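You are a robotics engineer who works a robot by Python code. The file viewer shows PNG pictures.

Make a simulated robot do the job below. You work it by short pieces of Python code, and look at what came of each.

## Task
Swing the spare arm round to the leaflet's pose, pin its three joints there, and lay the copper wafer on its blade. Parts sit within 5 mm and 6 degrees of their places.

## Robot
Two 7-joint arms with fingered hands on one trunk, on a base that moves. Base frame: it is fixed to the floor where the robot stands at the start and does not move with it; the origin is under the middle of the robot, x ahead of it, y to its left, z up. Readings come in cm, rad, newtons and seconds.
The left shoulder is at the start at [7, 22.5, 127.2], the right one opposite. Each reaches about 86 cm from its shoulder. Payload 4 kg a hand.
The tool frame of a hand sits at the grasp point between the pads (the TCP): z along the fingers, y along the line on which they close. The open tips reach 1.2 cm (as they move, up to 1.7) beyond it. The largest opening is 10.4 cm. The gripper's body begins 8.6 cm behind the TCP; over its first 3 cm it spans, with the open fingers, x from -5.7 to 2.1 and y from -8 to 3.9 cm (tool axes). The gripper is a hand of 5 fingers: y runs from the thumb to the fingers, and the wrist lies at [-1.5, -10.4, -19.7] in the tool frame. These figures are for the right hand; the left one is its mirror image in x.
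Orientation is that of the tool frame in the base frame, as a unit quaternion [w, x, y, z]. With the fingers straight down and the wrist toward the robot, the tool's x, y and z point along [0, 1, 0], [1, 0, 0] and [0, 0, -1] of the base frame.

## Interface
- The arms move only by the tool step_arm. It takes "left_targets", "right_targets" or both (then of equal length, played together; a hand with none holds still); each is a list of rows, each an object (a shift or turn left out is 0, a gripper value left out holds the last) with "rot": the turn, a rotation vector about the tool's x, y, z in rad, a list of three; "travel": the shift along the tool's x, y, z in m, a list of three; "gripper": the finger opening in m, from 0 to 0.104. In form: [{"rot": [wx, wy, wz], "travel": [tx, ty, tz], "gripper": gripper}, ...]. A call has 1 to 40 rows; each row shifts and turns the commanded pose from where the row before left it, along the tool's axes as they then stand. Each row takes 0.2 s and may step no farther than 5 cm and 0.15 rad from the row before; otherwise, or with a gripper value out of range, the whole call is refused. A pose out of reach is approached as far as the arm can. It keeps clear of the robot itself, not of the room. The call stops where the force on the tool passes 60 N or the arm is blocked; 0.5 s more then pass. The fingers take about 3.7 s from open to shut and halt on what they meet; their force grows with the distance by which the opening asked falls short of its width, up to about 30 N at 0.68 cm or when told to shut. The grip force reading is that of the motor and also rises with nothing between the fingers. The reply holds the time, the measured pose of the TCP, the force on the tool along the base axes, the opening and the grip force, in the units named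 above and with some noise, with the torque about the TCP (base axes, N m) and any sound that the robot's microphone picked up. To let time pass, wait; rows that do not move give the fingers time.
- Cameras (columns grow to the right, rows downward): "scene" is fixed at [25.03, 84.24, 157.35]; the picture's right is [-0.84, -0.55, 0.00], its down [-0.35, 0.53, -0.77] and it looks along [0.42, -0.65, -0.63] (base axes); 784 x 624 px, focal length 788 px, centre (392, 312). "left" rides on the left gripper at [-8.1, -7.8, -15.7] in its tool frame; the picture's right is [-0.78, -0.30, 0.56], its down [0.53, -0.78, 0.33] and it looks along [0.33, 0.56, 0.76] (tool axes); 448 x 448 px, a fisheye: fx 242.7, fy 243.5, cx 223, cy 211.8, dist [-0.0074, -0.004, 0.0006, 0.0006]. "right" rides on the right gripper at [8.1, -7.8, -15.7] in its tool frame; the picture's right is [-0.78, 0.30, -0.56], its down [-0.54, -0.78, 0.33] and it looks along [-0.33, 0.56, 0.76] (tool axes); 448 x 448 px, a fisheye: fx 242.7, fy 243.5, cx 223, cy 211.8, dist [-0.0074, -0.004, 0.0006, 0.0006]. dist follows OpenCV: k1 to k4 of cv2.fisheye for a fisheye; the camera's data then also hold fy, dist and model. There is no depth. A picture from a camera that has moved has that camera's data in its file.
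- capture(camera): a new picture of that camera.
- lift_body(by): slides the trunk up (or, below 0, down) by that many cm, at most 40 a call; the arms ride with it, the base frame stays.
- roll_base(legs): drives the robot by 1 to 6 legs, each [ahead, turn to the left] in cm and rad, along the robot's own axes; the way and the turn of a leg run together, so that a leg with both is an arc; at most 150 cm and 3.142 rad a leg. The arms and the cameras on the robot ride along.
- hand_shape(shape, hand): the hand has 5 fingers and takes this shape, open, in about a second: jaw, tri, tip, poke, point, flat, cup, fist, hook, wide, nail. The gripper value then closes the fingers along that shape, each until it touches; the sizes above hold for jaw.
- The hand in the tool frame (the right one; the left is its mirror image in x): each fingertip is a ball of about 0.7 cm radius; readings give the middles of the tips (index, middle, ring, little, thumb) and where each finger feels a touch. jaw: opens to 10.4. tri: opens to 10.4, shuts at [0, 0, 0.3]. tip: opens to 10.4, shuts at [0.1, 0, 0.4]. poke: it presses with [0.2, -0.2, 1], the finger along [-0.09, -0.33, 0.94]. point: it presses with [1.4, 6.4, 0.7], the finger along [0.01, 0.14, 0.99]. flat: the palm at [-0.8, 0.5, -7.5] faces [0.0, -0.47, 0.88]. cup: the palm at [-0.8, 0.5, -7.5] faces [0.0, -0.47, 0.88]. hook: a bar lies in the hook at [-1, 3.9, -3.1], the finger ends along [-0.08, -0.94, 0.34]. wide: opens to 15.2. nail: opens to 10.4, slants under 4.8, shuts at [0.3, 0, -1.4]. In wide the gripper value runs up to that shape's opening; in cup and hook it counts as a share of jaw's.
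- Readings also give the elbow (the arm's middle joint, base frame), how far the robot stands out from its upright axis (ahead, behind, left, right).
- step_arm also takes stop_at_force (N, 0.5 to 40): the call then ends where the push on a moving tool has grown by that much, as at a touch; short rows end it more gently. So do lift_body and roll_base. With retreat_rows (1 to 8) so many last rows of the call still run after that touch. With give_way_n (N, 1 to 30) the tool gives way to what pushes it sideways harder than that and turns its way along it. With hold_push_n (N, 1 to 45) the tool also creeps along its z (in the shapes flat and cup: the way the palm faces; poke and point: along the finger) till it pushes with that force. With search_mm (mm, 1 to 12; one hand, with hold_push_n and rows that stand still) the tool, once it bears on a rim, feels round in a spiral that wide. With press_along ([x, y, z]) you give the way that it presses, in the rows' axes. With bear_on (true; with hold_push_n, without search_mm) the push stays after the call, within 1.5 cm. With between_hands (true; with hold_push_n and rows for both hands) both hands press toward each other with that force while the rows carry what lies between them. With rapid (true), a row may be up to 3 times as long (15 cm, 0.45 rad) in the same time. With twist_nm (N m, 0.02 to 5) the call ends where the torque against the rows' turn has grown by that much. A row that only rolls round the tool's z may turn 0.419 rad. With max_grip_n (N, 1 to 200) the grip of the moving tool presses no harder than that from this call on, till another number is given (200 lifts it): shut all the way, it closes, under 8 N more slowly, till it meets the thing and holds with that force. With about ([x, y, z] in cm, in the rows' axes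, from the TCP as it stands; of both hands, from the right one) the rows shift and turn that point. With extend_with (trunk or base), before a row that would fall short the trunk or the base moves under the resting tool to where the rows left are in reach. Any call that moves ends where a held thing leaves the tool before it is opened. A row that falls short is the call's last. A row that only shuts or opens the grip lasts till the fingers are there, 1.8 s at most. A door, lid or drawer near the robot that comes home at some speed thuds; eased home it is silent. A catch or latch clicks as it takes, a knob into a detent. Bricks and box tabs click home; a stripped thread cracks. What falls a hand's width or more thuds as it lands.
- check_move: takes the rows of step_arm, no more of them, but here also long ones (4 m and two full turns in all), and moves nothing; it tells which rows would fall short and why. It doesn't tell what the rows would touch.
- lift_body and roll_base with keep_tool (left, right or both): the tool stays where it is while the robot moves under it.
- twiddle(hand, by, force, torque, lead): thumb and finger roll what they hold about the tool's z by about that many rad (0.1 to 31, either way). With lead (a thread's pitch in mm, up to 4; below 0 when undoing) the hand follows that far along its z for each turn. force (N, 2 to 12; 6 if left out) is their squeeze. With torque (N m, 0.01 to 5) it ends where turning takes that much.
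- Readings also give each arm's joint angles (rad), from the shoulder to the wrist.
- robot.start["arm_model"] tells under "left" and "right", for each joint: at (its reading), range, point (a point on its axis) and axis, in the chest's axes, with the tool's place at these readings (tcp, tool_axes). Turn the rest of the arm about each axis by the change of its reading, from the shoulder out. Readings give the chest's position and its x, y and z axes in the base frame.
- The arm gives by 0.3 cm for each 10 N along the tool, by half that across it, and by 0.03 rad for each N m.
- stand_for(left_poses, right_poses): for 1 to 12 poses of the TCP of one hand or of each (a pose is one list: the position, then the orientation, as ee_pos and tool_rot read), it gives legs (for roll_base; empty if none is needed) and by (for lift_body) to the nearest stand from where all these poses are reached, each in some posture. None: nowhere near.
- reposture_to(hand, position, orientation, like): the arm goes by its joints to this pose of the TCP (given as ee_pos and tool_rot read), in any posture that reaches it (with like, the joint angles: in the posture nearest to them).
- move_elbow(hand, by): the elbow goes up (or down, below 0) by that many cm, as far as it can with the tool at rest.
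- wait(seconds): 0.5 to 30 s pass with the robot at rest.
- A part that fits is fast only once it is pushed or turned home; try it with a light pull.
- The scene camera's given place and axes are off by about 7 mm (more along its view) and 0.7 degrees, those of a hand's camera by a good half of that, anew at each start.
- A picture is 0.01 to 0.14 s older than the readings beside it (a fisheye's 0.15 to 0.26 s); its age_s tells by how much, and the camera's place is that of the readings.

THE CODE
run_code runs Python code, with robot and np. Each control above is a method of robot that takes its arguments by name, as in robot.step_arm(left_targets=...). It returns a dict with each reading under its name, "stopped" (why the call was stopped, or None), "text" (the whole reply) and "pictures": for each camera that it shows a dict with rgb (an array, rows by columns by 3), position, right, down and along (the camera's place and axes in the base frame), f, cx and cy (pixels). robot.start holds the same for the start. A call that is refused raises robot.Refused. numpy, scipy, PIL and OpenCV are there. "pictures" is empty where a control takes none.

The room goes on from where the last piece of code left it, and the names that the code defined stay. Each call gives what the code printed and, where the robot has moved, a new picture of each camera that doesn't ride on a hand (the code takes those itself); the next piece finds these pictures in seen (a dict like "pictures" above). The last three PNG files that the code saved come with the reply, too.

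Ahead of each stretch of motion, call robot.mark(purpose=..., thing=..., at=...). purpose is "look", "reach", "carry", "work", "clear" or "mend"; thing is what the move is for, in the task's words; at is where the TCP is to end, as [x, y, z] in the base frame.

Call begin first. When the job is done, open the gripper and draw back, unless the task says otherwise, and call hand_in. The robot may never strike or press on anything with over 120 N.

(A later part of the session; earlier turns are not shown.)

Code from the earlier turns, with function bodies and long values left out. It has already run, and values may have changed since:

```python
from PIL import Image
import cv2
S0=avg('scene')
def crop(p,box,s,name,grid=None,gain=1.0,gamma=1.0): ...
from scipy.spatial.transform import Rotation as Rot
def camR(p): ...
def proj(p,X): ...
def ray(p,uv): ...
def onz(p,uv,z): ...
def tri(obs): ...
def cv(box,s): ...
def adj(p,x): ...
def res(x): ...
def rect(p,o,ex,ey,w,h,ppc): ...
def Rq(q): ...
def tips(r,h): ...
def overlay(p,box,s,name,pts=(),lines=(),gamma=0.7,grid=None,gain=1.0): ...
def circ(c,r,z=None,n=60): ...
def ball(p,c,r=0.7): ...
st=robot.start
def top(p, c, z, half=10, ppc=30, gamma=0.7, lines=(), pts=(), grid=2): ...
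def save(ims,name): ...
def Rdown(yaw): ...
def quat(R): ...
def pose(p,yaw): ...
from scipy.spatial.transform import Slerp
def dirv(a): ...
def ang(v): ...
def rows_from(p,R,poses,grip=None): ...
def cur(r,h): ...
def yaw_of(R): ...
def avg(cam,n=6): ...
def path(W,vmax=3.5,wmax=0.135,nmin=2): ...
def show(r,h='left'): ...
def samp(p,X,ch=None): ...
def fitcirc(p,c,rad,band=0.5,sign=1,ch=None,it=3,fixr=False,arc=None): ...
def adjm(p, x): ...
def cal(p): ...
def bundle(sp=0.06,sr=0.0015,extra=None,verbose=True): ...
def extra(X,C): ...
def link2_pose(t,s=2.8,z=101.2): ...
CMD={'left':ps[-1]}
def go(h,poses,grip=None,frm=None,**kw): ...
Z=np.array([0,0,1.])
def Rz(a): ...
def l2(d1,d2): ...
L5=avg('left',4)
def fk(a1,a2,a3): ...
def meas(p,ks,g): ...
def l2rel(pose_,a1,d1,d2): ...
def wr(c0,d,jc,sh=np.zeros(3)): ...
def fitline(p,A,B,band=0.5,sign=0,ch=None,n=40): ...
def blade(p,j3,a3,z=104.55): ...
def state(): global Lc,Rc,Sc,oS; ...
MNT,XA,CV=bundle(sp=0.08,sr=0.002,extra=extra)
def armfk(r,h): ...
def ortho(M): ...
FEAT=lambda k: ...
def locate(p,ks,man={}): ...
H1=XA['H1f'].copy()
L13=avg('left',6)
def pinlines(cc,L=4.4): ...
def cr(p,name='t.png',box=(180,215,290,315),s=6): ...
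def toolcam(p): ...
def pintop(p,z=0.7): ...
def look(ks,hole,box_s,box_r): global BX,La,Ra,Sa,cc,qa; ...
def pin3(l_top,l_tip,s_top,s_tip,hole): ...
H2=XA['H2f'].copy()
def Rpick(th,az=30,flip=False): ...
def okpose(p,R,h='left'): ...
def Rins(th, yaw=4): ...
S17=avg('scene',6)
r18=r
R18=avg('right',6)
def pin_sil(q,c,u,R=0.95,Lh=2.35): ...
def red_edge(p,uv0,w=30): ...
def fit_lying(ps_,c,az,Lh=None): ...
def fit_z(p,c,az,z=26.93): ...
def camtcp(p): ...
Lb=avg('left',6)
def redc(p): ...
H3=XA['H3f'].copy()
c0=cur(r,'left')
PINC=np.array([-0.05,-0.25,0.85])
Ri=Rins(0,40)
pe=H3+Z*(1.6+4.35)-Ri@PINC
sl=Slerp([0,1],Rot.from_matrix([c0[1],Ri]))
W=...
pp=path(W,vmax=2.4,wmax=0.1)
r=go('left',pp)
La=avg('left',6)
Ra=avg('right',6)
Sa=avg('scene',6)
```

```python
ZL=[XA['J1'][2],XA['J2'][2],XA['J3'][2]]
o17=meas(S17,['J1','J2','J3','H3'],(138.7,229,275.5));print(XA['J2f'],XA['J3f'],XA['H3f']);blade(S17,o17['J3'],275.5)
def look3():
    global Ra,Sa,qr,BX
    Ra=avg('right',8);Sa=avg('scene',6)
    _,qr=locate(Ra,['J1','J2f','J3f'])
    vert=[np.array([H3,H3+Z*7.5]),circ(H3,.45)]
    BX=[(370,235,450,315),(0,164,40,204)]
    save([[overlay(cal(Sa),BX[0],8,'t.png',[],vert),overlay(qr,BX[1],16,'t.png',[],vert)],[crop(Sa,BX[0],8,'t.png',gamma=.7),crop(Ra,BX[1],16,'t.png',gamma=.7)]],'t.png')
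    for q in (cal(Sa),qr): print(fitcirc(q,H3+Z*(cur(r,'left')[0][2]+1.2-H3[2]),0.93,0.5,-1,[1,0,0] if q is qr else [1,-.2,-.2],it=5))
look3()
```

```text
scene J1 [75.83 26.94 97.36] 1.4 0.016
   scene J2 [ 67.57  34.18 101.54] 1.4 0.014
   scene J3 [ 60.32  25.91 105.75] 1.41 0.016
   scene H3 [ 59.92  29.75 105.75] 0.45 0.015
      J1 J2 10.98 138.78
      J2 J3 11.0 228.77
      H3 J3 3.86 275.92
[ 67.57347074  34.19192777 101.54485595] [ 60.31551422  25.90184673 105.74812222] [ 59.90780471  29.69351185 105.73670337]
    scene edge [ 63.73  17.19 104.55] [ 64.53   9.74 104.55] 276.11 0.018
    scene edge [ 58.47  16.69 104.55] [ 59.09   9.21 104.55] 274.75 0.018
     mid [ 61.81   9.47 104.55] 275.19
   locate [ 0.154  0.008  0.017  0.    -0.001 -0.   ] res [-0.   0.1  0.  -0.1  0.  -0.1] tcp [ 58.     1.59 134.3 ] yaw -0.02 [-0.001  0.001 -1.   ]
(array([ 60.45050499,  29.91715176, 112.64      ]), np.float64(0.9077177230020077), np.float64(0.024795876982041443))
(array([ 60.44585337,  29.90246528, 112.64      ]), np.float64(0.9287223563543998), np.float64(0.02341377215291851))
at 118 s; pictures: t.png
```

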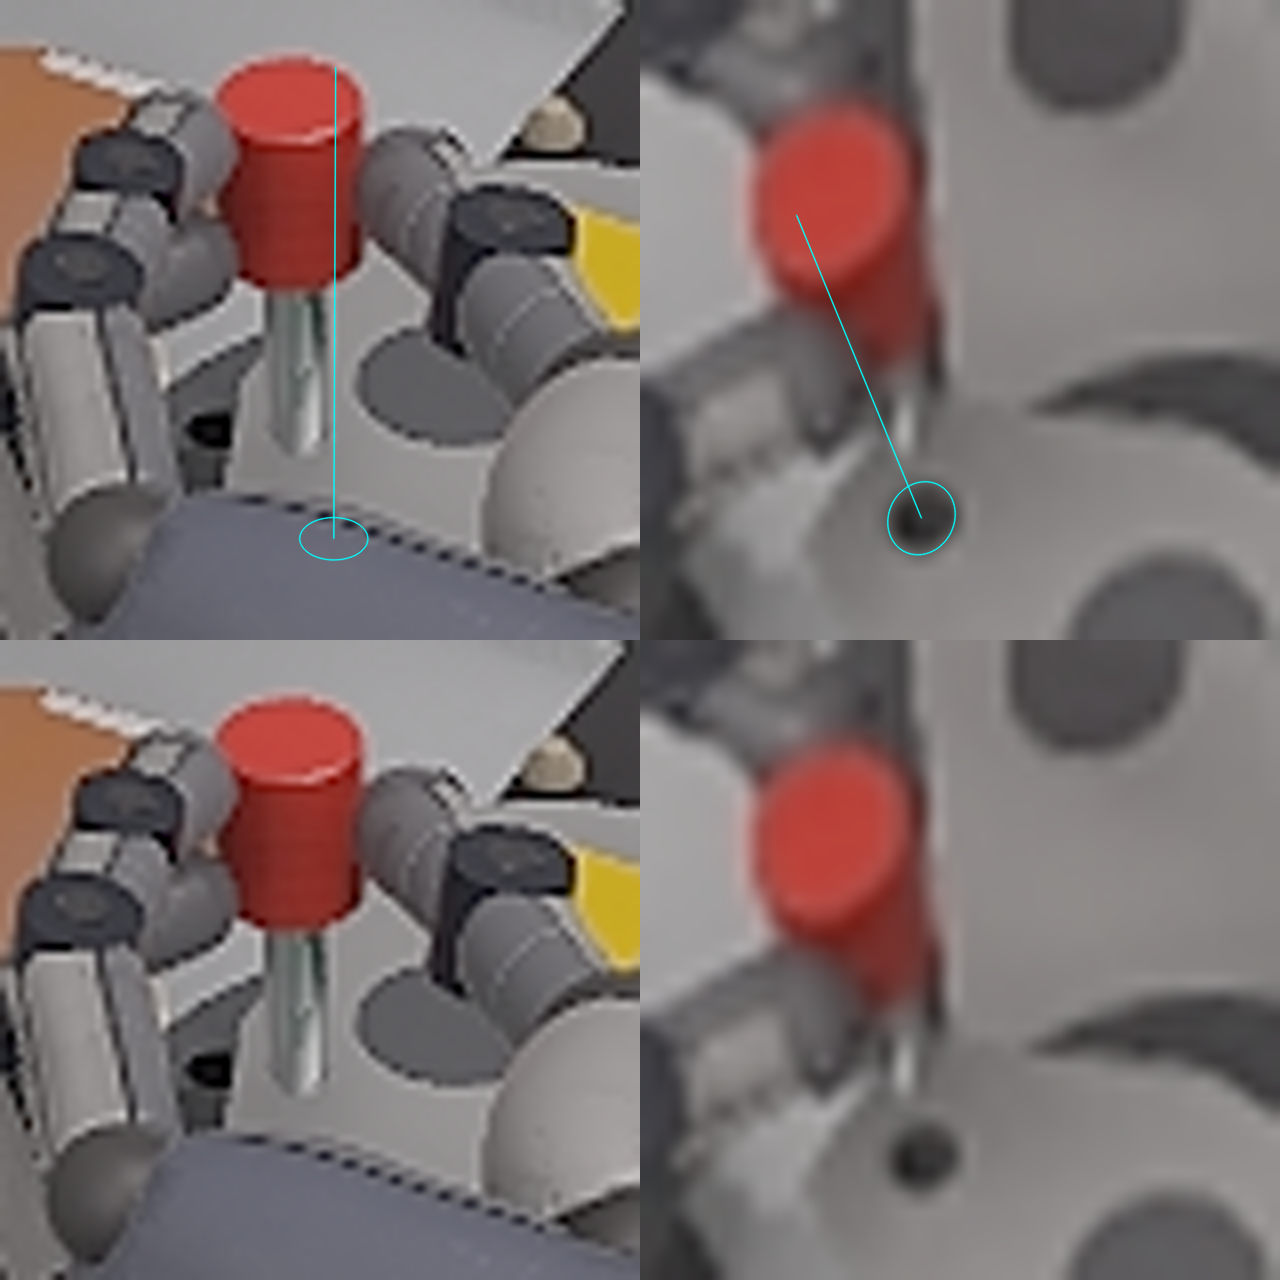

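```python
A=np.array([60.45,29.91,112.64])
B,e=tri([(cal(Sa),np.array(cv(BX[0],8)(299,447))),(qr,np.array(cv(BX[1],16)(272,448)))]);print((B-H3).round(2),e,np.linalg.norm(A-B))
B2=onz(cal(Sa),cv(BX[0],8)(299,447),112.64-5.45)[0];print((B2-H3).round(2),(A-H3).round(2))
B=(B+B2)/2;d=-(B-H3)*[1,1,0]+[0,0.02,0]
CMD['left']=cur(r,'left');c0=CMD['left']
r=go('left',[(c0[0]+(d-Z*1.05)*t,c0[1]) for t in (0.35,0.75,1)])
look3()
```

```text
[0.38 0.08 1.36] [array([0.9, 0.4]), array([ 0.2, -0.5])] 5.5442612793173796
[0.43 0.17 1.45] [0.54 0.22 6.9 ]
t 119.3 stop None pos [ 59.76  30.32 110.22] yaw 39.73 z [ 0.639 -0.769  0.002] F [0.0, -0.5, -0.2] T [0.0, 0.02, -0.01] w 1.29 g 4.5
    left_fingertips: [[-0.83, 1.22, 0.36], [0.85, 1.33, 0.42], [2.53, -0.5, -6.4], [3.7, -0.63, -6.85], [-0.05, -1.62, 0.37]]
    left_touch: [[-0.88, 0.7, 0.53], [0.95, 0.63, 0.62], -, -, [0.03, -1.06, 0.55]]
    left_joint angles: [-0.307, 1.707, -0.56, 2.274, 1.892, 0.941, 0.963]
    left joints allow a turn about the tool's z of: [6.283, -1.047]
    err [ 0.24  0.02 -0.17] [ 0.04 -0.11  0.11]
   locate [ 0.144 -0.002  0.008 -0.    -0.    -0.   ] res [-0.   0.2  0.1 -0.1  0.  -0.1] tcp [ 57.99   1.58 134.28] yaw -0.03 [-0.001  0.    -1.   ]
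(array([ 60.11070676,  29.697128  , 111.42      ]), np.float64(0.9003492868074296), np.float64(0.025659713663724104))
(array([ 60.13899593,  29.77493621, 111.42      ]), np.float64(0.9576729483413825), np.float64(0.033204054549936024))
at 119 s; pictures: scene, t.png
```

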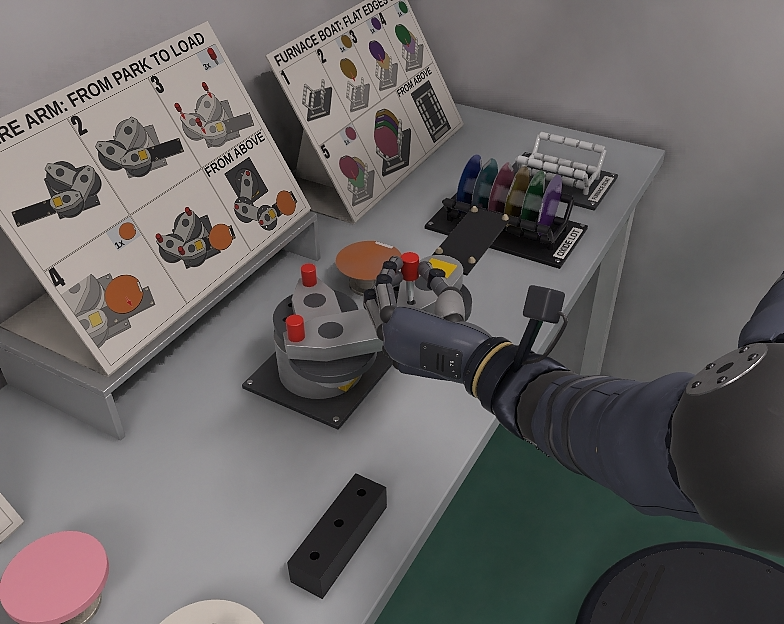

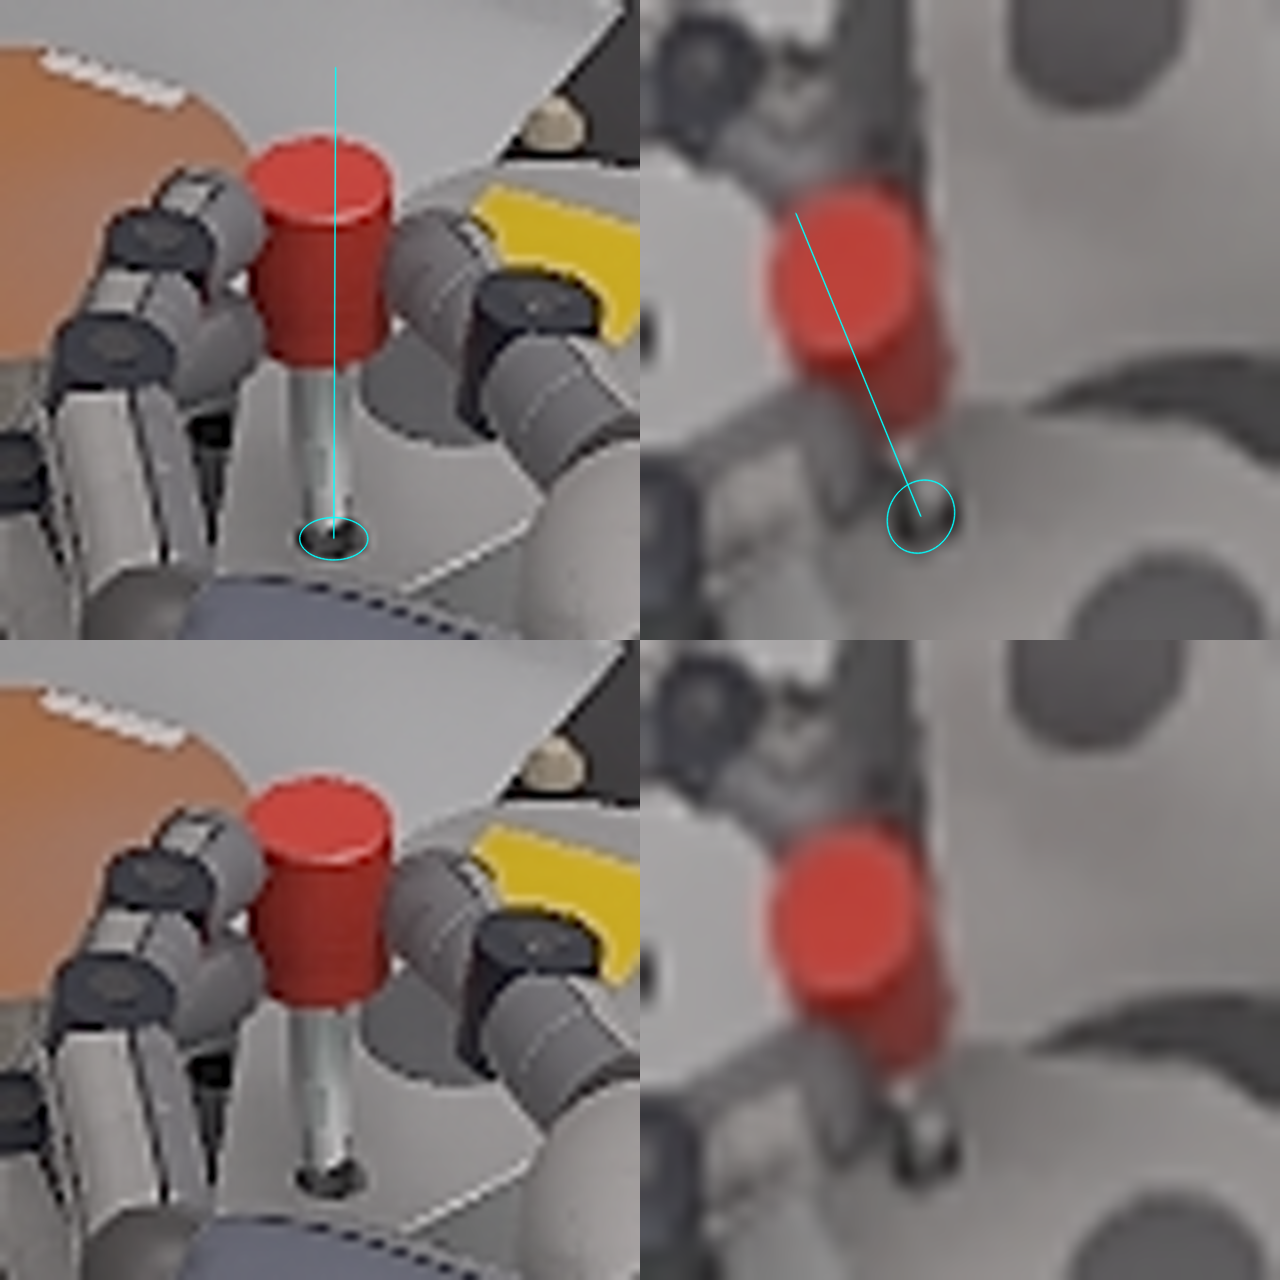

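```python
c0=CMD['left']
robot.mark(purpose='work',thing='pin',at=[float(v) for v in c0[0]-Z*2.9])
r=go('left',[(c0[0]+np.array([-0.08,-0.02,0])*min(1,3*t)-Z*2.85*t,c0[1]) for t in np.linspace(0,1,12)[1:]],stop_at_force=2.5)
look3()
```

```text
t 121.8 stop None pos [ 59.53  30.33 107.62] yaw 39.73 z [ 0.639 -0.769  0.002] F [-0.5, 0.2, 0.4] T [0.03, -0.04, -0.04] w 1.29 g 4.8
    left_fingertips: [[-0.83, 1.22, 0.36], [0.85, 1.33, 0.42], [2.53, -0.5, -6.4], [3.7, -0.63, -6.85], [-0.05, -1.62, 0.37]]
    left_touch: [[-0.91, 0.76, 0.66], [0.95, 0.63, 0.56], -, -, [0.02, -1.1, 0.47]]
    left_joint angles: [-0.323, 1.588, -0.557, 2.215, 1.82, 0.89, 0.939]
    left joints allow a turn about the tool's z of: [6.283, -1.047]
    err [0.09 0.05 0.08] [ 0.04 -0.11  0.11]
   locate [ 0.16   0.002  0.01  -0.    -0.    -0.001] res [ 0.   0.2  0.  -0.1  0.  -0.1] tcp [ 57.99   1.58 134.29] yaw -0.02 [-0.001  0.    -1.   ]
(array([ 59.91182305,  29.79985507, 108.82      ]), np.float64(0.9256489595030533), np.float64(0.02026162294797268))
(array([ 60.01615937,  29.62159555, 108.82      ]), np.float64(0.9040601266512499), np.float64(0.040129982010091436))
at 122 s; pictures: scene, t.png
```

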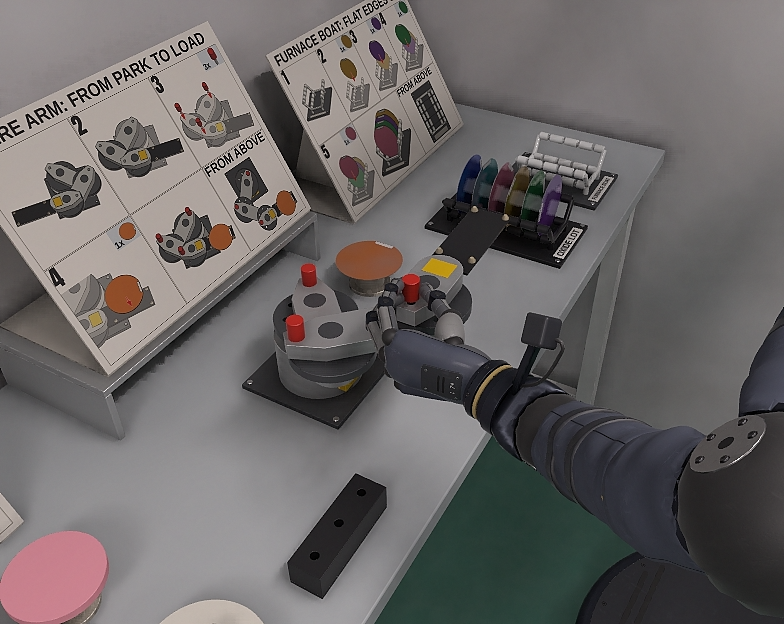

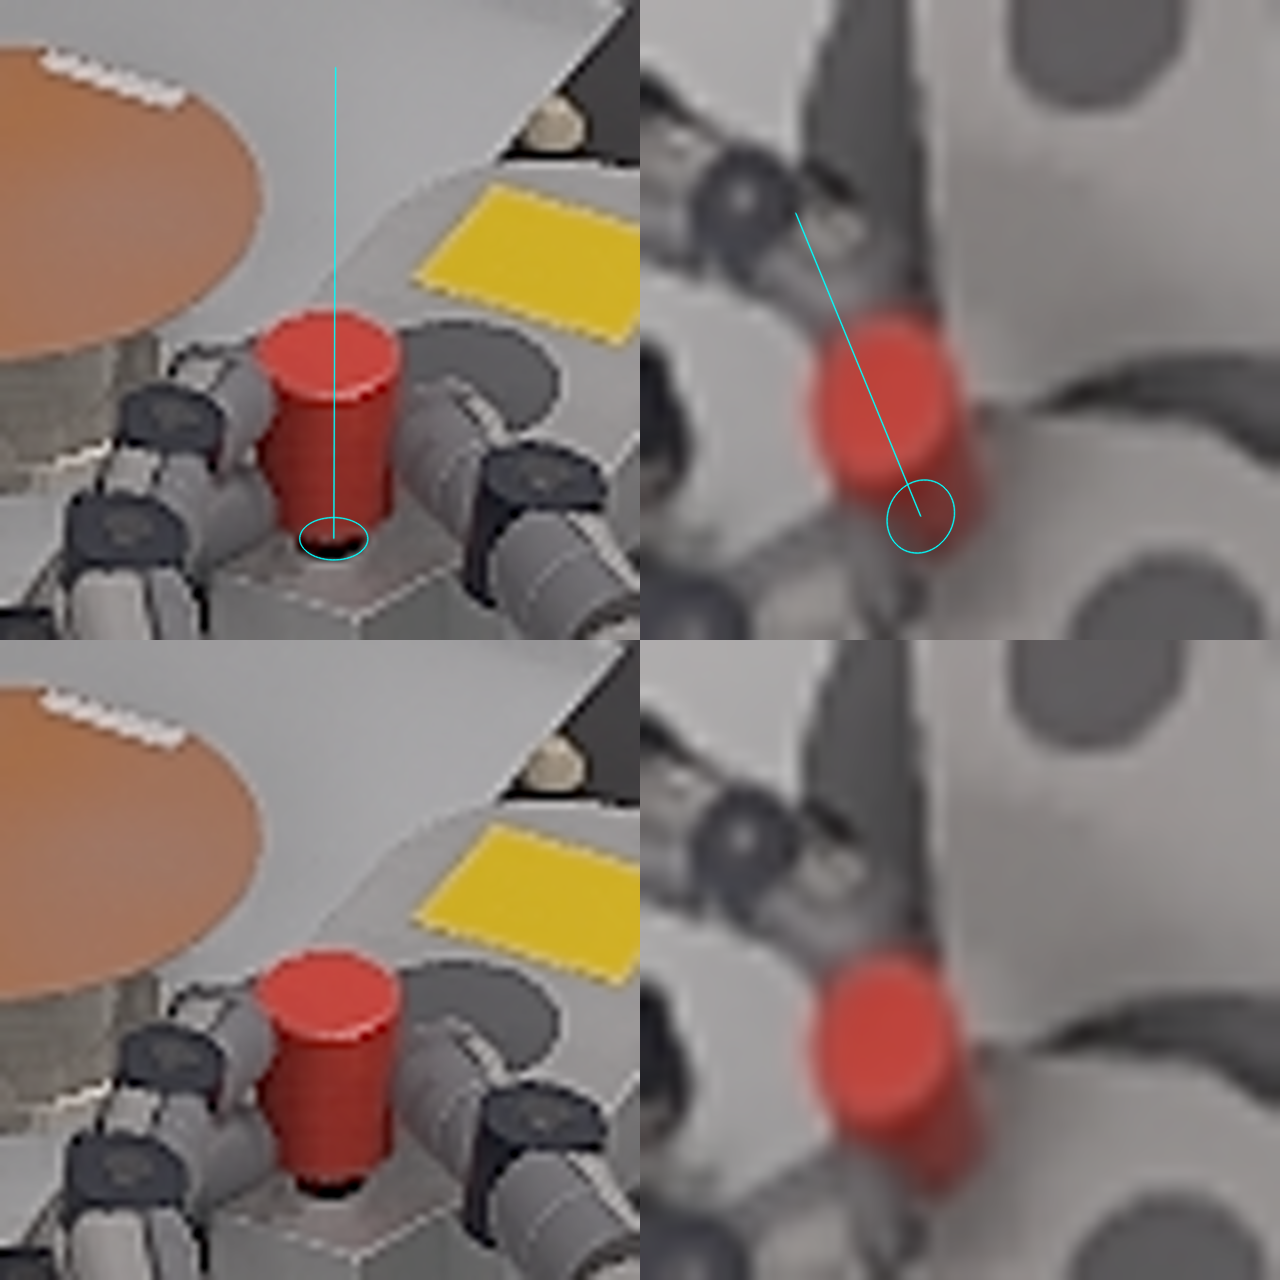

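```python
c0=CMD['left']
r=go('left',[(c0[0]-Z*dz,c0[1]) for dz in (0.12,0.24,0.36)],stop_at_force=2.5)
robot.mark(purpose='clear',thing='pin',at=[float(v) for v in CMD['left'][0]-CMD['left'][1][:,2]*4+Z*2])
r=go('left',[CMD['left']],grip=3.8)
Ra=avg('right',8);Sa=avg('scene',6);_,qr=locate(Ra,['J1','J2f','J3f'])
def pinz(H):
    o=[(q,proj(q,fitcirc(q,H+Z*2.35,0.92,0.45,-1,[1,0,0] if q is qr else [1,-.2,-.2],it=5)[0])[0]) for q in (cal(Sa),qr)]
    X,e=tri(o);print((X-H).round(2),e)
for H in (H1,H2,H3): pinz(H)
overlay(cal(Sa),(270,240,450,360),7,'t.png',[],[circ(H+Z*z,0.92) for H in (H1,H2,H3) for z in (0,2.35)]);
```

```text
t 122.7 stop None pos [ 59.63  30.27 107.34] yaw 39.73 z [ 0.639 -0.769  0.002] F [0.1, -0.5, 1.1] T [0.01, -0.05, 0.02] w 1.27 g 4.6
    left_fingertips: [[-0.83, 1.22, 0.36], [0.85, 1.33, 0.42], [2.53, -0.5, -6.4], [3.7, -0.63, -6.85], [-0.05, -1.62, 0.37]]
    left_touch: [[-0.95, 0.69, 0.67], [1.11, 1.02, 0.54], -, -, [-0.1, -1.09, 0.5]]
    left_joint angles: [-0.325, 1.576, -0.557, 2.206, 1.81, 0.887, 0.939]
    left joints allow a turn about the tool's z of: [6.283, -1.047]
    err [ 0.19 -0.01  0.16] [ 0.04 -0.11  0.11]
t 124.2 stop None pos [ 59.46  30.21 107.21] yaw 39.77 z [ 0.64  -0.769  0.   ] F [-0.6, -0.3, 0.2] T [0.04, 0.01, -0.01] w 3.75 g 0.1
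    left_mean force: [0.21, -0.05, 0.8]
    left_fingertips: [[-0.94, 2.64, 0.39], [0.85, 2.64, 0.39], [2.51, -0.67, -5.73], [3.72, -0.76, -6.4], [0.15, -2.72, 0.37]]
    left_joint angles: [-0.325, 1.574, -0.559, 2.206, 1.81, 0.885, 0.939]
    right_mean force: [-0.32, -0.06, 0.17]
    left joints allow a turn about the tool's z of: [6.283, -1.047]
    err [ 0.02 -0.07  0.03] [ 0.15 -0.07  0.15]
   locate [ 0.145 -0.003  0.013 -0.    -0.    -0.001] res [ 0.   0.2  0.  -0.1 -0.  -0.1] tcp [ 57.98   1.57 134.29] yaw -0.03 [-0.001  0.    -1.   ]
[ 0.05 -0.06  2.36] [array([-0.7, -0.5]), array([-0.2,  0.5])]
[0.02 0.09 2.42] [array([-0.6, -0.4]), array([-0.1,  0.4])]
[0.01 0.07 2.42] [array([0.7, 0.3]), array([ 0.1, -0.4])]
at 124 s; pictures: scene, t.png
```

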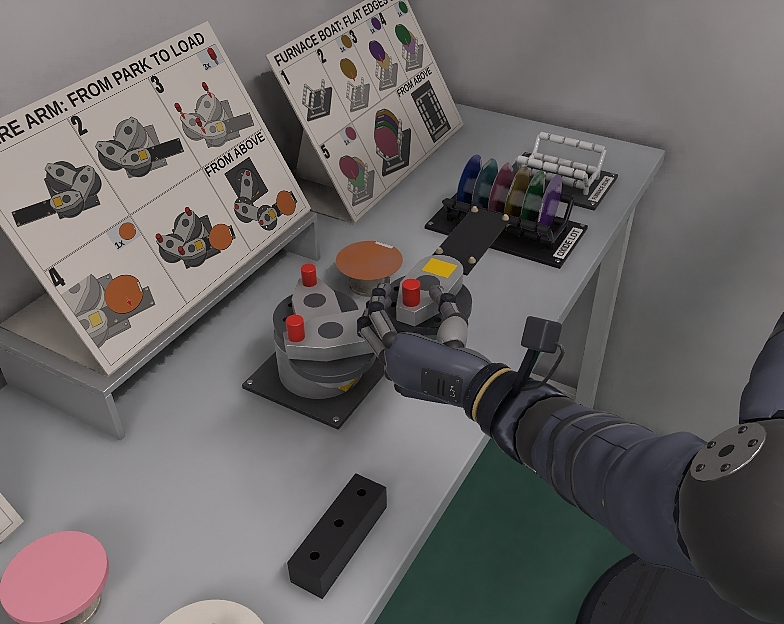

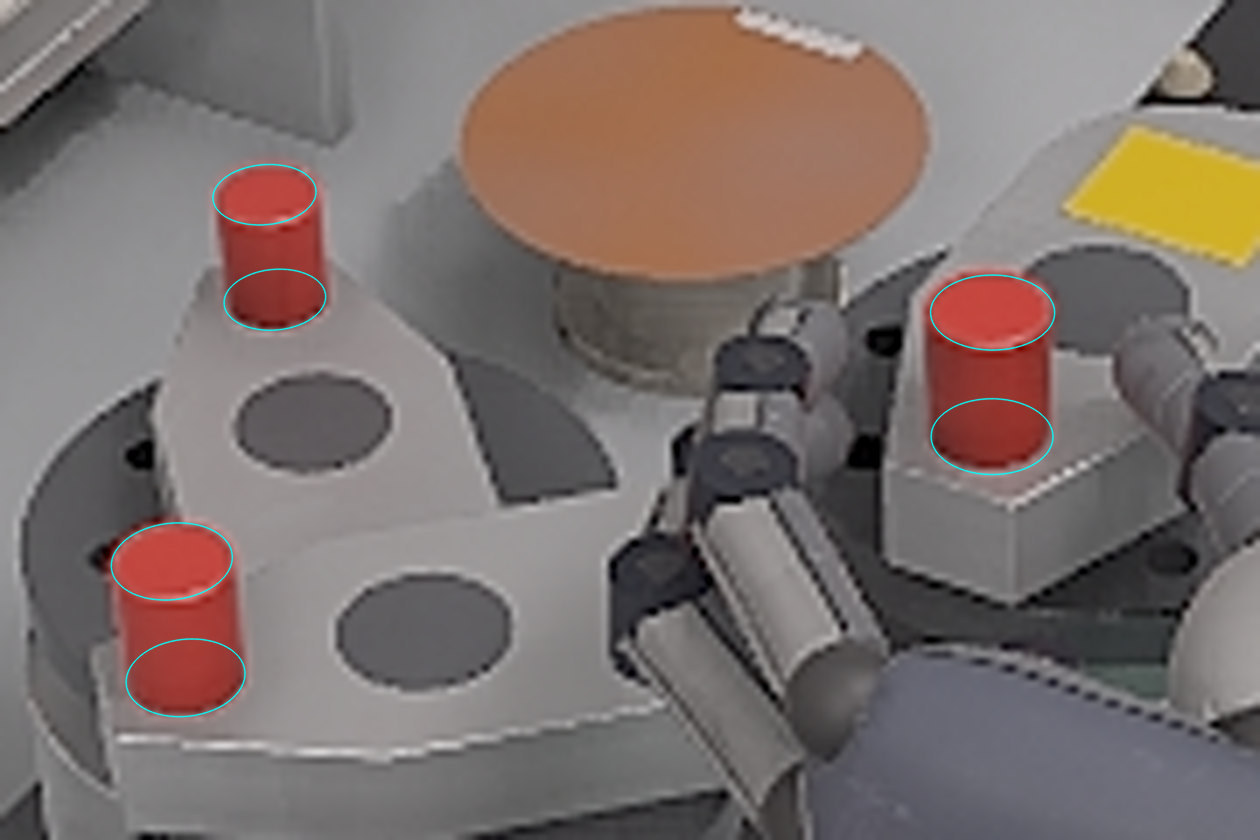

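```python
_,q18=locate(R18,['J1','J2f','SC4']);_,q13=locate(L13,['J1','J2f','J3f','SC2','H1f'])
WV=[cal(S17),CV['R10'],qr,q18,CV['L9'],CV['L10'],CV['L5'],q13]
WCH=[1,-0.3,-0.7]
o=[]
for q in WV:
    c_,rr,e=fitcirc(q,[81.4,7.3,89.8],5.0,0.9,-1,WCH,it=5,arc=(-55,240));print(c_.round(2),round(rr,2),round(e,3));o.append((q,proj(q,c_)[0]))
WC,e=tri(o);print(WC,e)
for q in WV:
    c_,rr,e=fitcirc(q,WC,5.0,0.5,-1,WCH,it=3,arc=(-55,240));l=fitline(q,WC+4.15*dirv(274)+1.3*dirv(4),WC+4.15*dirv(274)-1.3*dirv(4),0.5,0,WCH);print(c_.round(2),round(rr,2),round(e,3),round(l[2],1))
save([[top(q,WC,WC[2],7,32,lines=[circ(WC,5)]) for q in WV[:3]],[top(q,WC,WC[2],7,32,lines=[circ(WC,5)]) for q in (WV[3],WV[4],WV[7])]],'a.png')
i1=crop(L5,(180,80,280,150),8,'b.png');i2=crop(R18,(140,100,240,170),8,'b.png');i3=crop(S17,(300,205,400,275),8,'b.png');i4=crop(L13,(340,60,440,130),8,'b.png');save([[i1,i2],[i3,i4]],'b.png')
save([top(q,(61.5,14),104.55,8,38) for q in (cal(S17),q18,qr)],'t.png')
```

```text
locate [-0.017  0.025 -0.003 -0.    -0.     0.   ] res [-0.4  0.1  0.1 -0.   0.3 -0.1] tcp [ 57.89   1.5  108.4 ] yaw -0.03 [ 0.  0. -1.]
   locate [ 0.119  0.139  0.013  0.002  0.    -0.   ] res [ 0.1 -0.  -0.1 -0.1  0.  -0.  -0.1  0.4 -0.  -0. ] tcp [ 67.24  34.49 109.37] yaw 4.13 [-0.001  0.002 -1.   ]
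[81.44  7.62 89.8 ] 4.98 0.007
[81.54  7.28 89.8 ] 4.98 0.009
[81.56  7.31 89.8 ] 4.96 0.005
[81.5   7.21 89.8 ] 4.98 0.012
[81.53  7.39 89.8 ] 4.97 0.007
[81.5   7.51 89.8 ] 4.96 0.007
[81.47  7.63 89.8 ] 4.93 0.012
[81.51  7.46 89.8 ] 4.97 0.007
[81.75643877  7.26984825 89.48140999] [array([-0.4, -0.1]), array([-0. , -0.1]), array([ 0.1, -0. ]), array([-0.4, -0.2]), array([0.3, 0.1]), array([0.1, 0.2]), array([ 0.3, -0.4]), array([-0.1, -0.2])]
[81.7   7.26 89.48] 5.0 0.007 183.5
[81.74  7.26 89.48] 5.01 0.009 179.6
[81.73  7.29 89.48] 4.99 0.005 183.9
[81.78  7.18 89.48] 5.02 0.012 184.2
[81.82  7.3  89.48] 5.03 0.007 183.7
[81.8   7.25 89.48] 5.01 0.007 183.7
[81.79  7.35 89.48] 4.99 0.012 183.2
[81.7   7.29 89.48] 5.01 0.008 183.4
at 124 s; pictures: a.png, b.png, t.png
```

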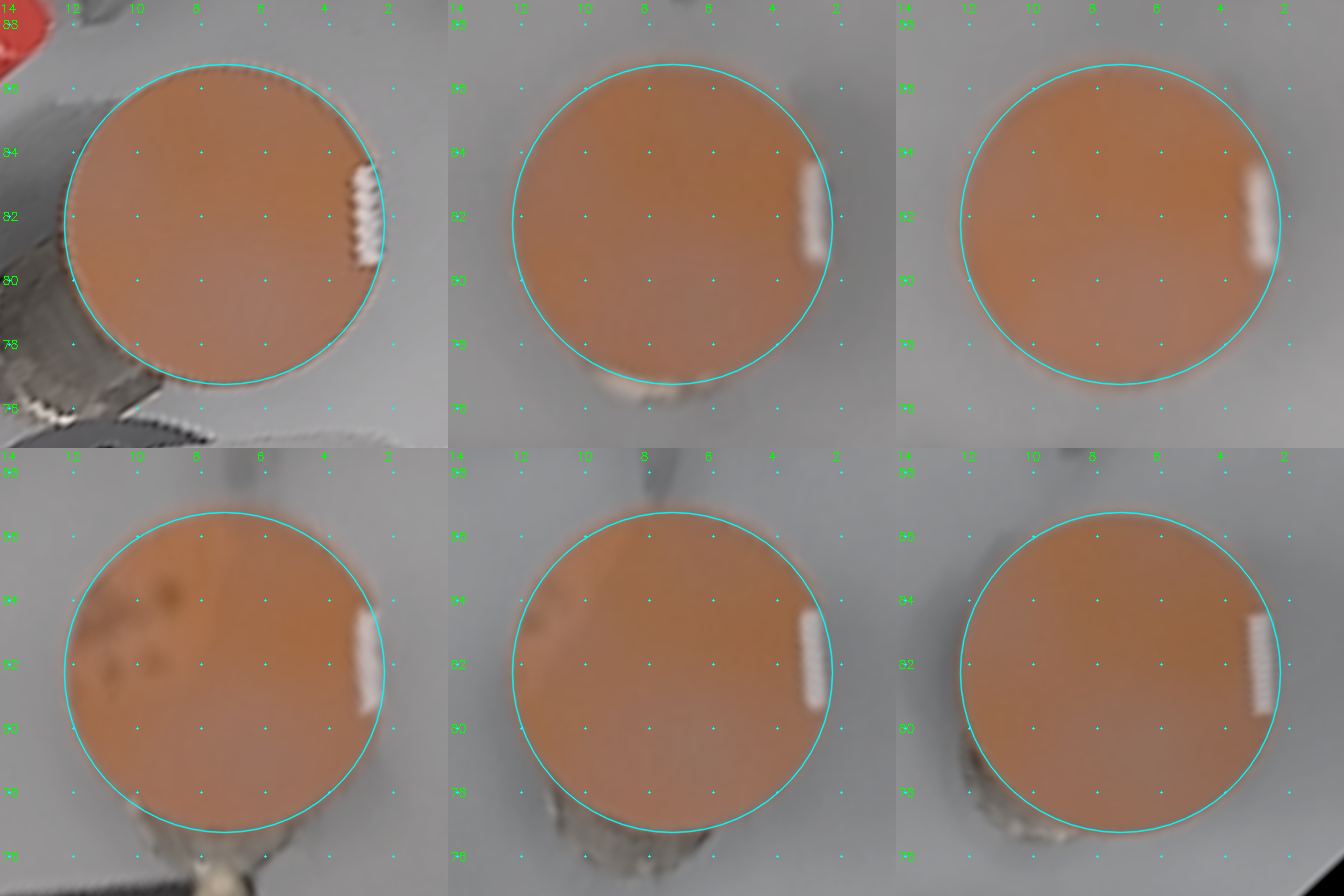

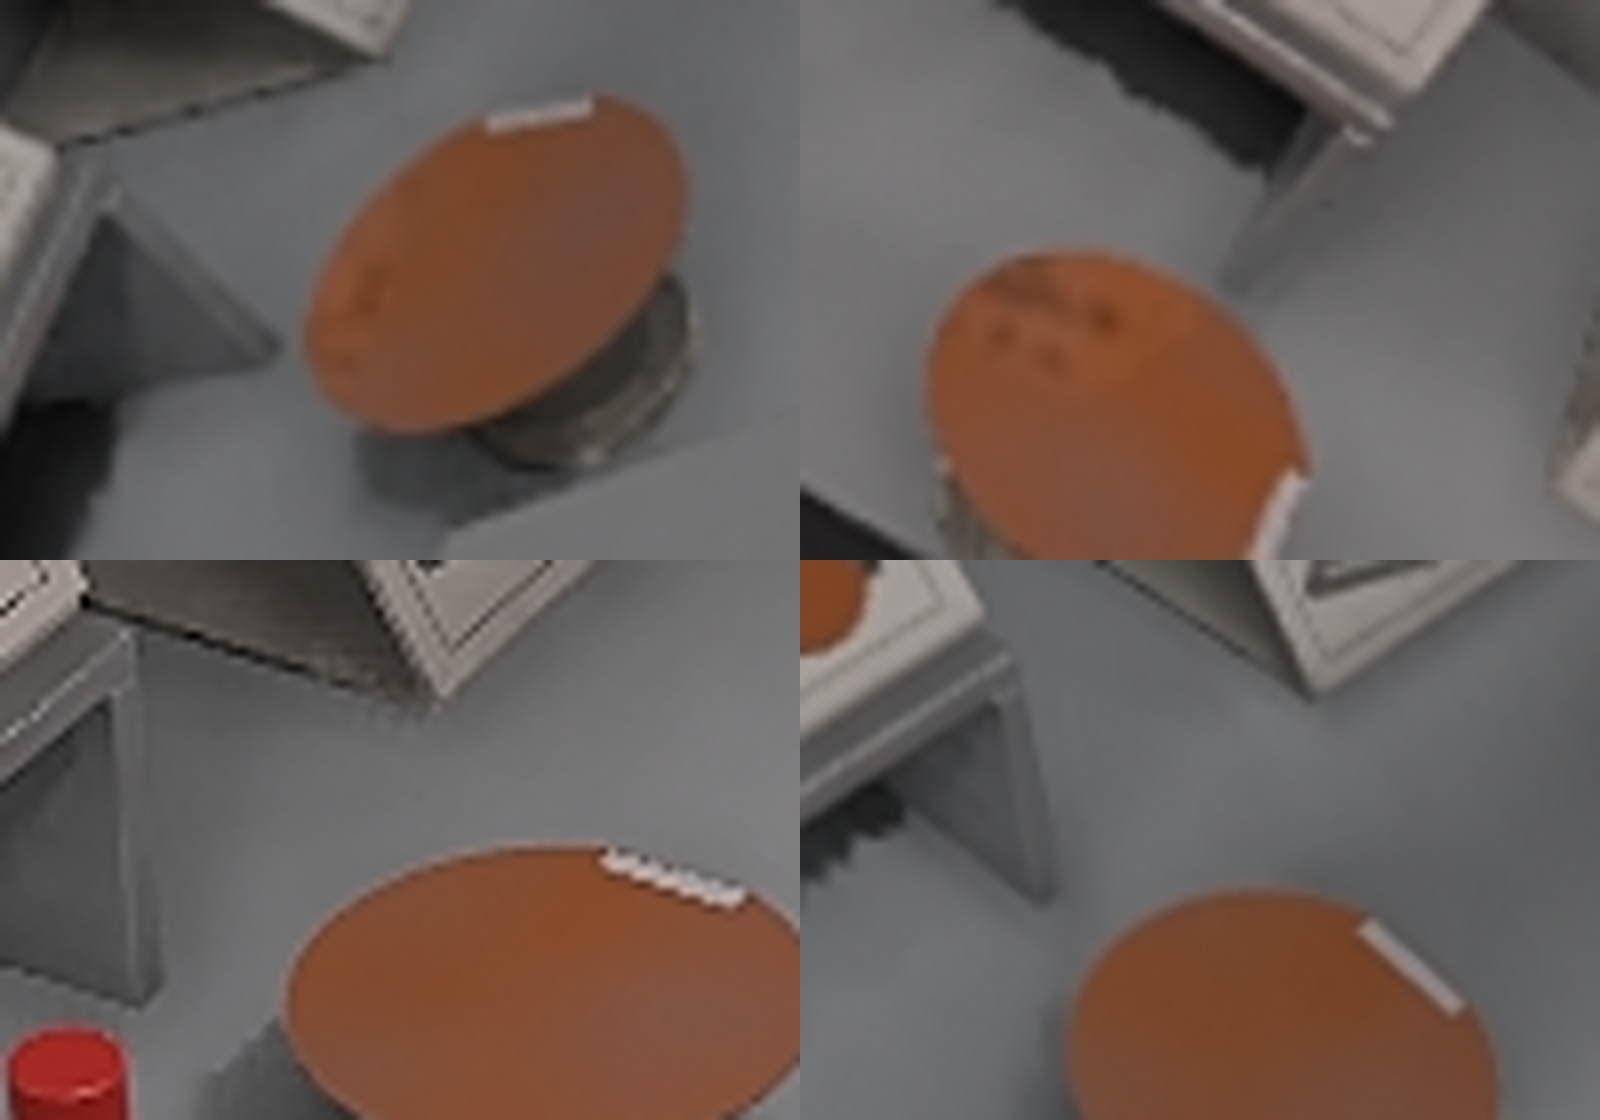

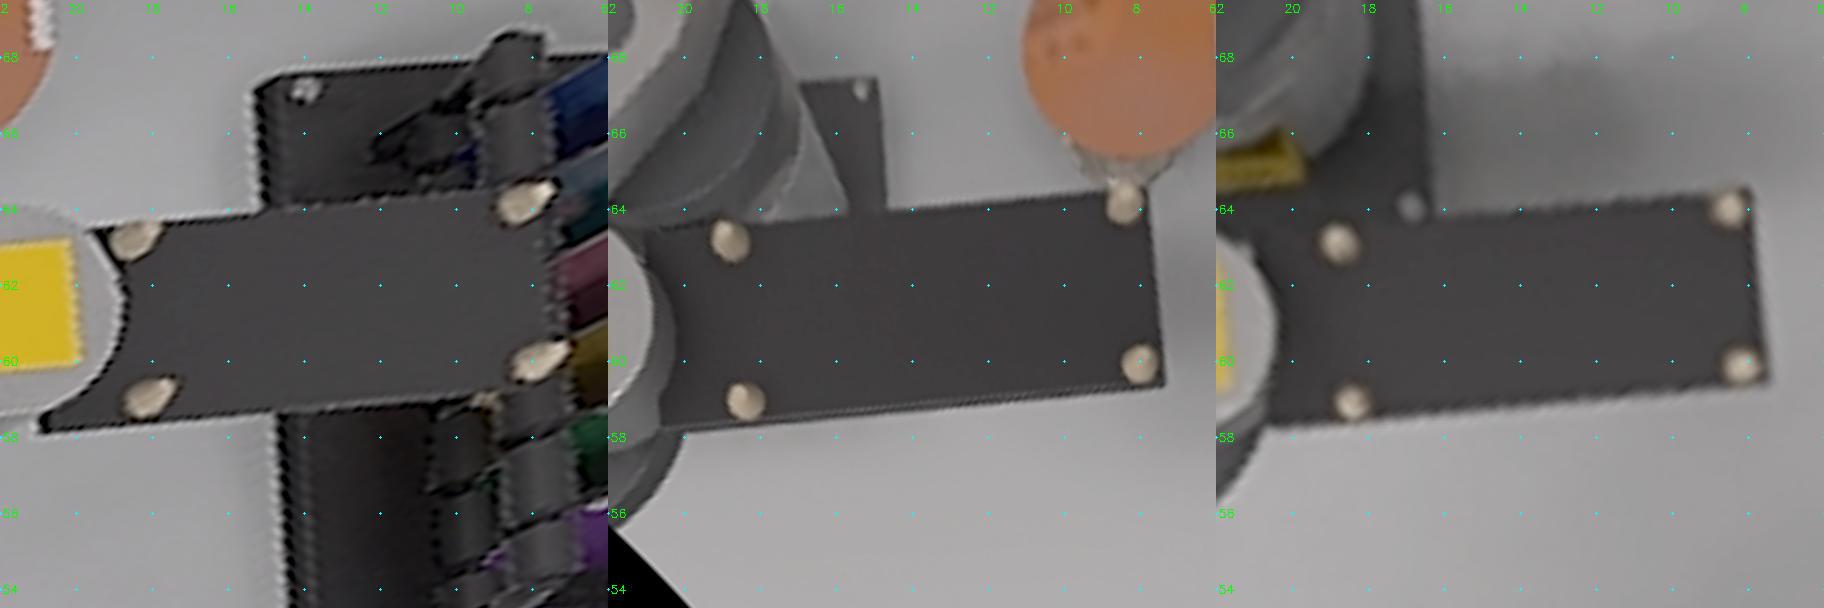

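```python
print('shelf top corner',tri([(cal(S17),np.array([315.8,212.3])),(q13,np.array([365.6,70.6])),(q18,np.array([213.1,115.2]))]))
print('foot',onz(cal(S17),[(317.5,260.4),(319.5,258)],85.3).round(2),onz(q13,[(369.8,103.3),(371.8,102)],85.3).round(2))
print('leaflet',XA['g5'].round(1),XA['g6'].round(1),XA['g7'].round(1),'leaflet2 corner',onz(cal(S17),[(354.5,222.5)],85.3).round(1))
print('shelf left',onz(cal(S17),[(122,438)],85.3).round(1))
for nm,q in (('r18',q18),('s',cal(S17)),('qr',qr)):
    for z in (104.3,104.55):
        o=np.r_[XA['J3f'][:2],z];out=[]
        for sd in (1,-1):
            A_,B_,a_,e=fitline(q,o+dirv(275.3)*9+sd*2.6*dirv(5.3),o+dirv(275.3)*16.5+sd*2.6*dirv(5.3),0.5);out.append(((A_+B_)/2-o)@dirv(5.3))
        print(nm,z,np.round(out,2))
# side view of the open right hand, in its own plane
pR,RR=cur(r18,'right');S18=seen['scene'] if False else None
pR,RR=cur(st,'right');q=cal(S0)
im=rect(q,pR+RR@np.array([0.6,11,-14]),-RR[:,1],RR[:,2],22,17,50);im=np.ascontiguousarray((255*(im/255.)**0.7).astype(np.uint8))
for y in range(-10,11):
    for z in range(-13,3): cv2.circle(im,(int((11-y)*50),int((z+14)*50)),3 if (y%5==0 and z%5==0) else 1,(0,255,255),-1)
Image.fromarray(im).save('t.png')
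```

```text
shelf top corner (array([92.28600352,  6.0595105 , 93.4067102 ]), [array([-0.3,  0.4]), array([ 0.5, -0.1]), array([ 0. , -0.3])])
foot [[91.82  7.12 85.3 ]
 [91.95  6.43 85.3 ]] [[91.81  7.01 85.3 ]
 [91.83  6.42 85.3 ]]
leaflet [93.2  6.  93.8] [90.3 48.  93.9] [108.    7.1 120. ] leaflet2 corner [[93.3 -5.  85.3]]
shelf left [[89.  49.6 85.3]]
r18 104.3 [ 2.79 -2.63]
r18 104.55 [ 2.61 -2.74]
s 104.3 [ 2.8  -2.59]
s 104.55 [ 2.65 -2.72]
qr 104.3 [ 2.67 -2.58]
qr 104.55 [ 2.59 -2.63]
at 124 s; pictures: t.png
```

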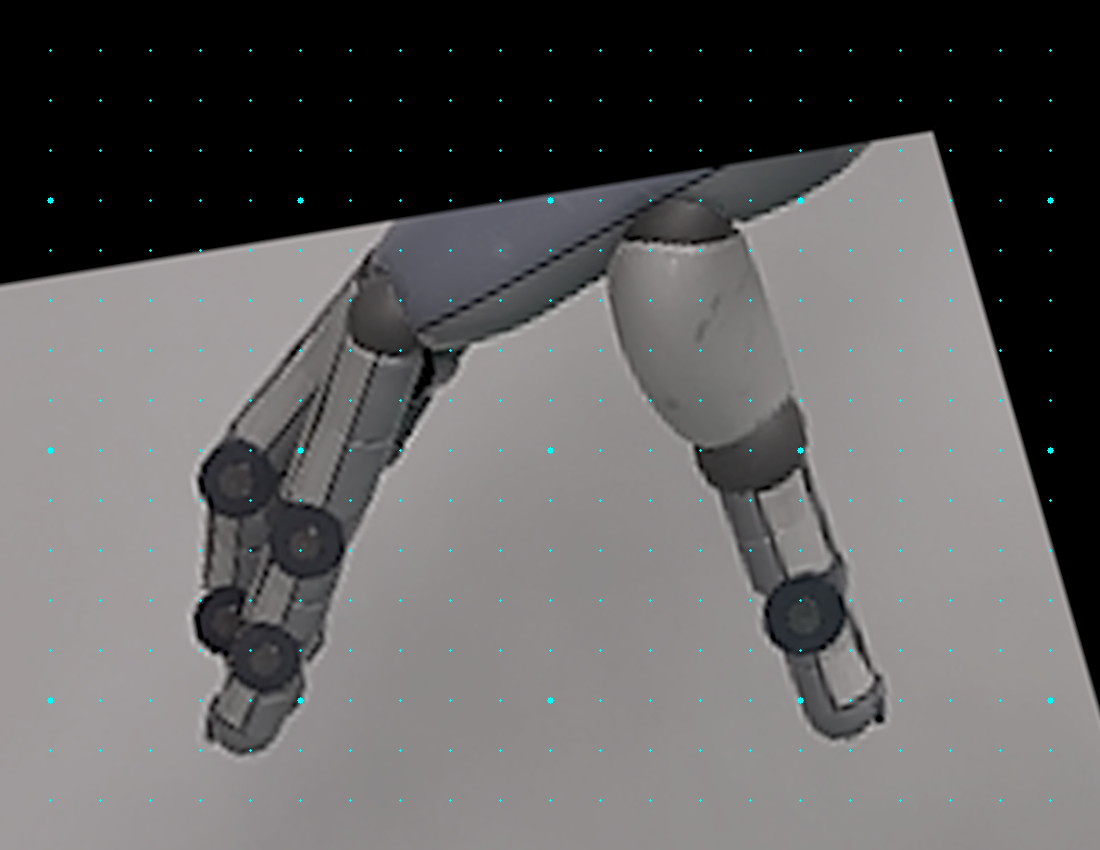

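```python
cL=CMD['left']
robot.mark(purpose='clear',thing='pin',at=[float(v) for v in cL[0]-cL[1][:,2]*16+Z*1.5])
pp=path([cL,(cL[0]-cL[1][:,2]*3+Z*0.9,cL[1]),(cL[0]-cL[1][:,2]*16+Z*1.5,cL[1])],vmax=3.0)
print(robot.check_move(left_targets=rows_from(*cL,pp))['text'][:40])
r=go('left',pp)
RW=Rdown(3.7);WT=np.array([-0.15,0,-0.15]);pw=WC-RW@WT
robot.mark(purpose='reach',thing='copper wafer',at=[float(v) for v in pw])
r=robot.hand_shape(shape='wide',hand='right');show(r,'right')
cR=cur(r,'right');CMD['right']=cR
pp=path([cR,(np.array([75,5.5,116.]),RW),(pw+Z*14,RW),(pw+Z*7,RW)],vmax=3.2)
print(robot.check_move(right_targets=rows_from(*cR,pp+[(pw-Z*0.5,RW)]))['text'].split('right fingertips')[0])
```

```text
every row is in reach
left fingertips at
t 126.4 stop None pos [ 49.4   42.55 108.73] yaw 39.70 z [ 0.639 -0.769 -0.002] F [0.1, 0.5, -0.2] T [0.03, 0.02, -0.02] w 3.72 g 0.0
    left_fingertips: [[-0.94, 2.64, 0.39], [0.85, 2.64, 0.39], [2.53, -0.65, -5.55], [3.59, -0.79, -6.21], [0.15, -2.72, 0.37]]
    left_joint angles: [-0.4, 2.0, -1.051, 2.08, 1.559, 1.485, 1.457]
    left joints allow a turn about the tool's z of: [6.109, -1.222]
    err [ 0.17 -0.06  0.07] [0.14 0.11 0.07]
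t 127.3 stop None pos [ 57.87   1.55 134.29] yaw -0.08 z [ 0.  0. -1.] F [0.5, 1.0, 1.2] T [0.01, -0.04, -0.01] w 15.09 g 0.1
    right_fingertips: [[0.53, 8.2, -1.46], [-1.2, 8.2, -1.16], [-2.82, 8.09, -1.52], [-4.5, 7.3, -3.22], [0.0, -8.33, -1.5]]
    right_joint angles: [2.196, 0.29, -1.382, 1.759, -1.555, 1.754, -1.672]
every row is in reach
at 127 s; pictures: scene
```

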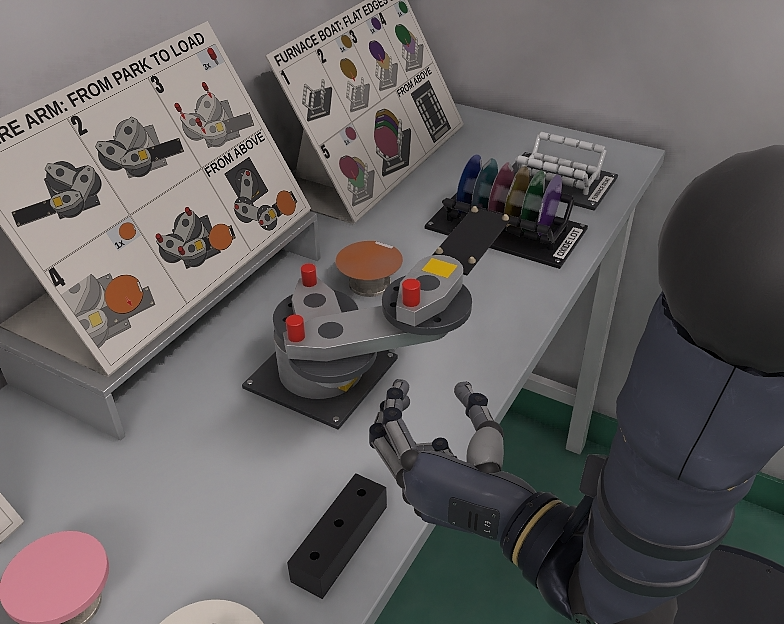

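```python
S22=avg('scene',8)
r=go('right',pp,grip=11.8);print(r['right_elbow'],r['chest position'])
R23=avg('right',8);S23=avg('scene',6)
crop(R23,(0,0,448,448),2.5,'a.png',gamma=0.6)
def side(p,cc,name,x=0.6,lines=()):
    im=rect(cal(p),cc[0]+cc[1]@np.array([x,11,-11]),-cc[1][:,1],cc[1][:,2],22,16,50);im=np.ascontiguousarray((255*(im/255.)**0.7).astype(np.uint8))
    for y in range(-10,11):
        for z in range(-10,5): cv2.circle(im,(int((11-y)*50),int((z+11)*50)),3 if (y%5==0 and z%5==0) else 1,(0,255,255),-1)
    Image.fromarray(im).save(name)
side(S23,cur(r,'right'),'t.png')
print(fitcirc(cal(R23),WC,5.0,0.7,-1,WCH,it=4,arc=(20,160)),camtcp(R23)[0])
```

```text
t 131.1 stop None pos [81.7   7.44 96.15] yaw 3.49 z [-0.003 -0.    -1.   ] F [-0.5, 0.0, 0.8] T [0.01, 0.0, 0.0] w 11.76 g 0.1
    right_fingertips: [[0.53, 6.51, -0.09], [-1.07, 6.59, -0.01], [-2.75, 6.64, -0.37], [-4.28, 6.38, -2.37], [0.02, -6.59, -0.26]]
    right_joint angles: [1.421, -0.04, -1.719, 0.949, -2.211, 1.04, -1.976]
    right joints allow a turn about the tool's z of: [0.698, -0.698]
    err [-0.05  0.02 -0.18] [-0.01  0.16 -0.21]
[53.5, -19.57, 122.22] [14.02, 0.04, 127.39]
(array([81.53343311,  7.19948021, 89.48140999]), np.float64(4.926468072063253), np.float64(0.004731653939065161)) [81.75915205  7.33905381 96.07049705]
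at 131 s; pictures: scene, a.png, t.png
```

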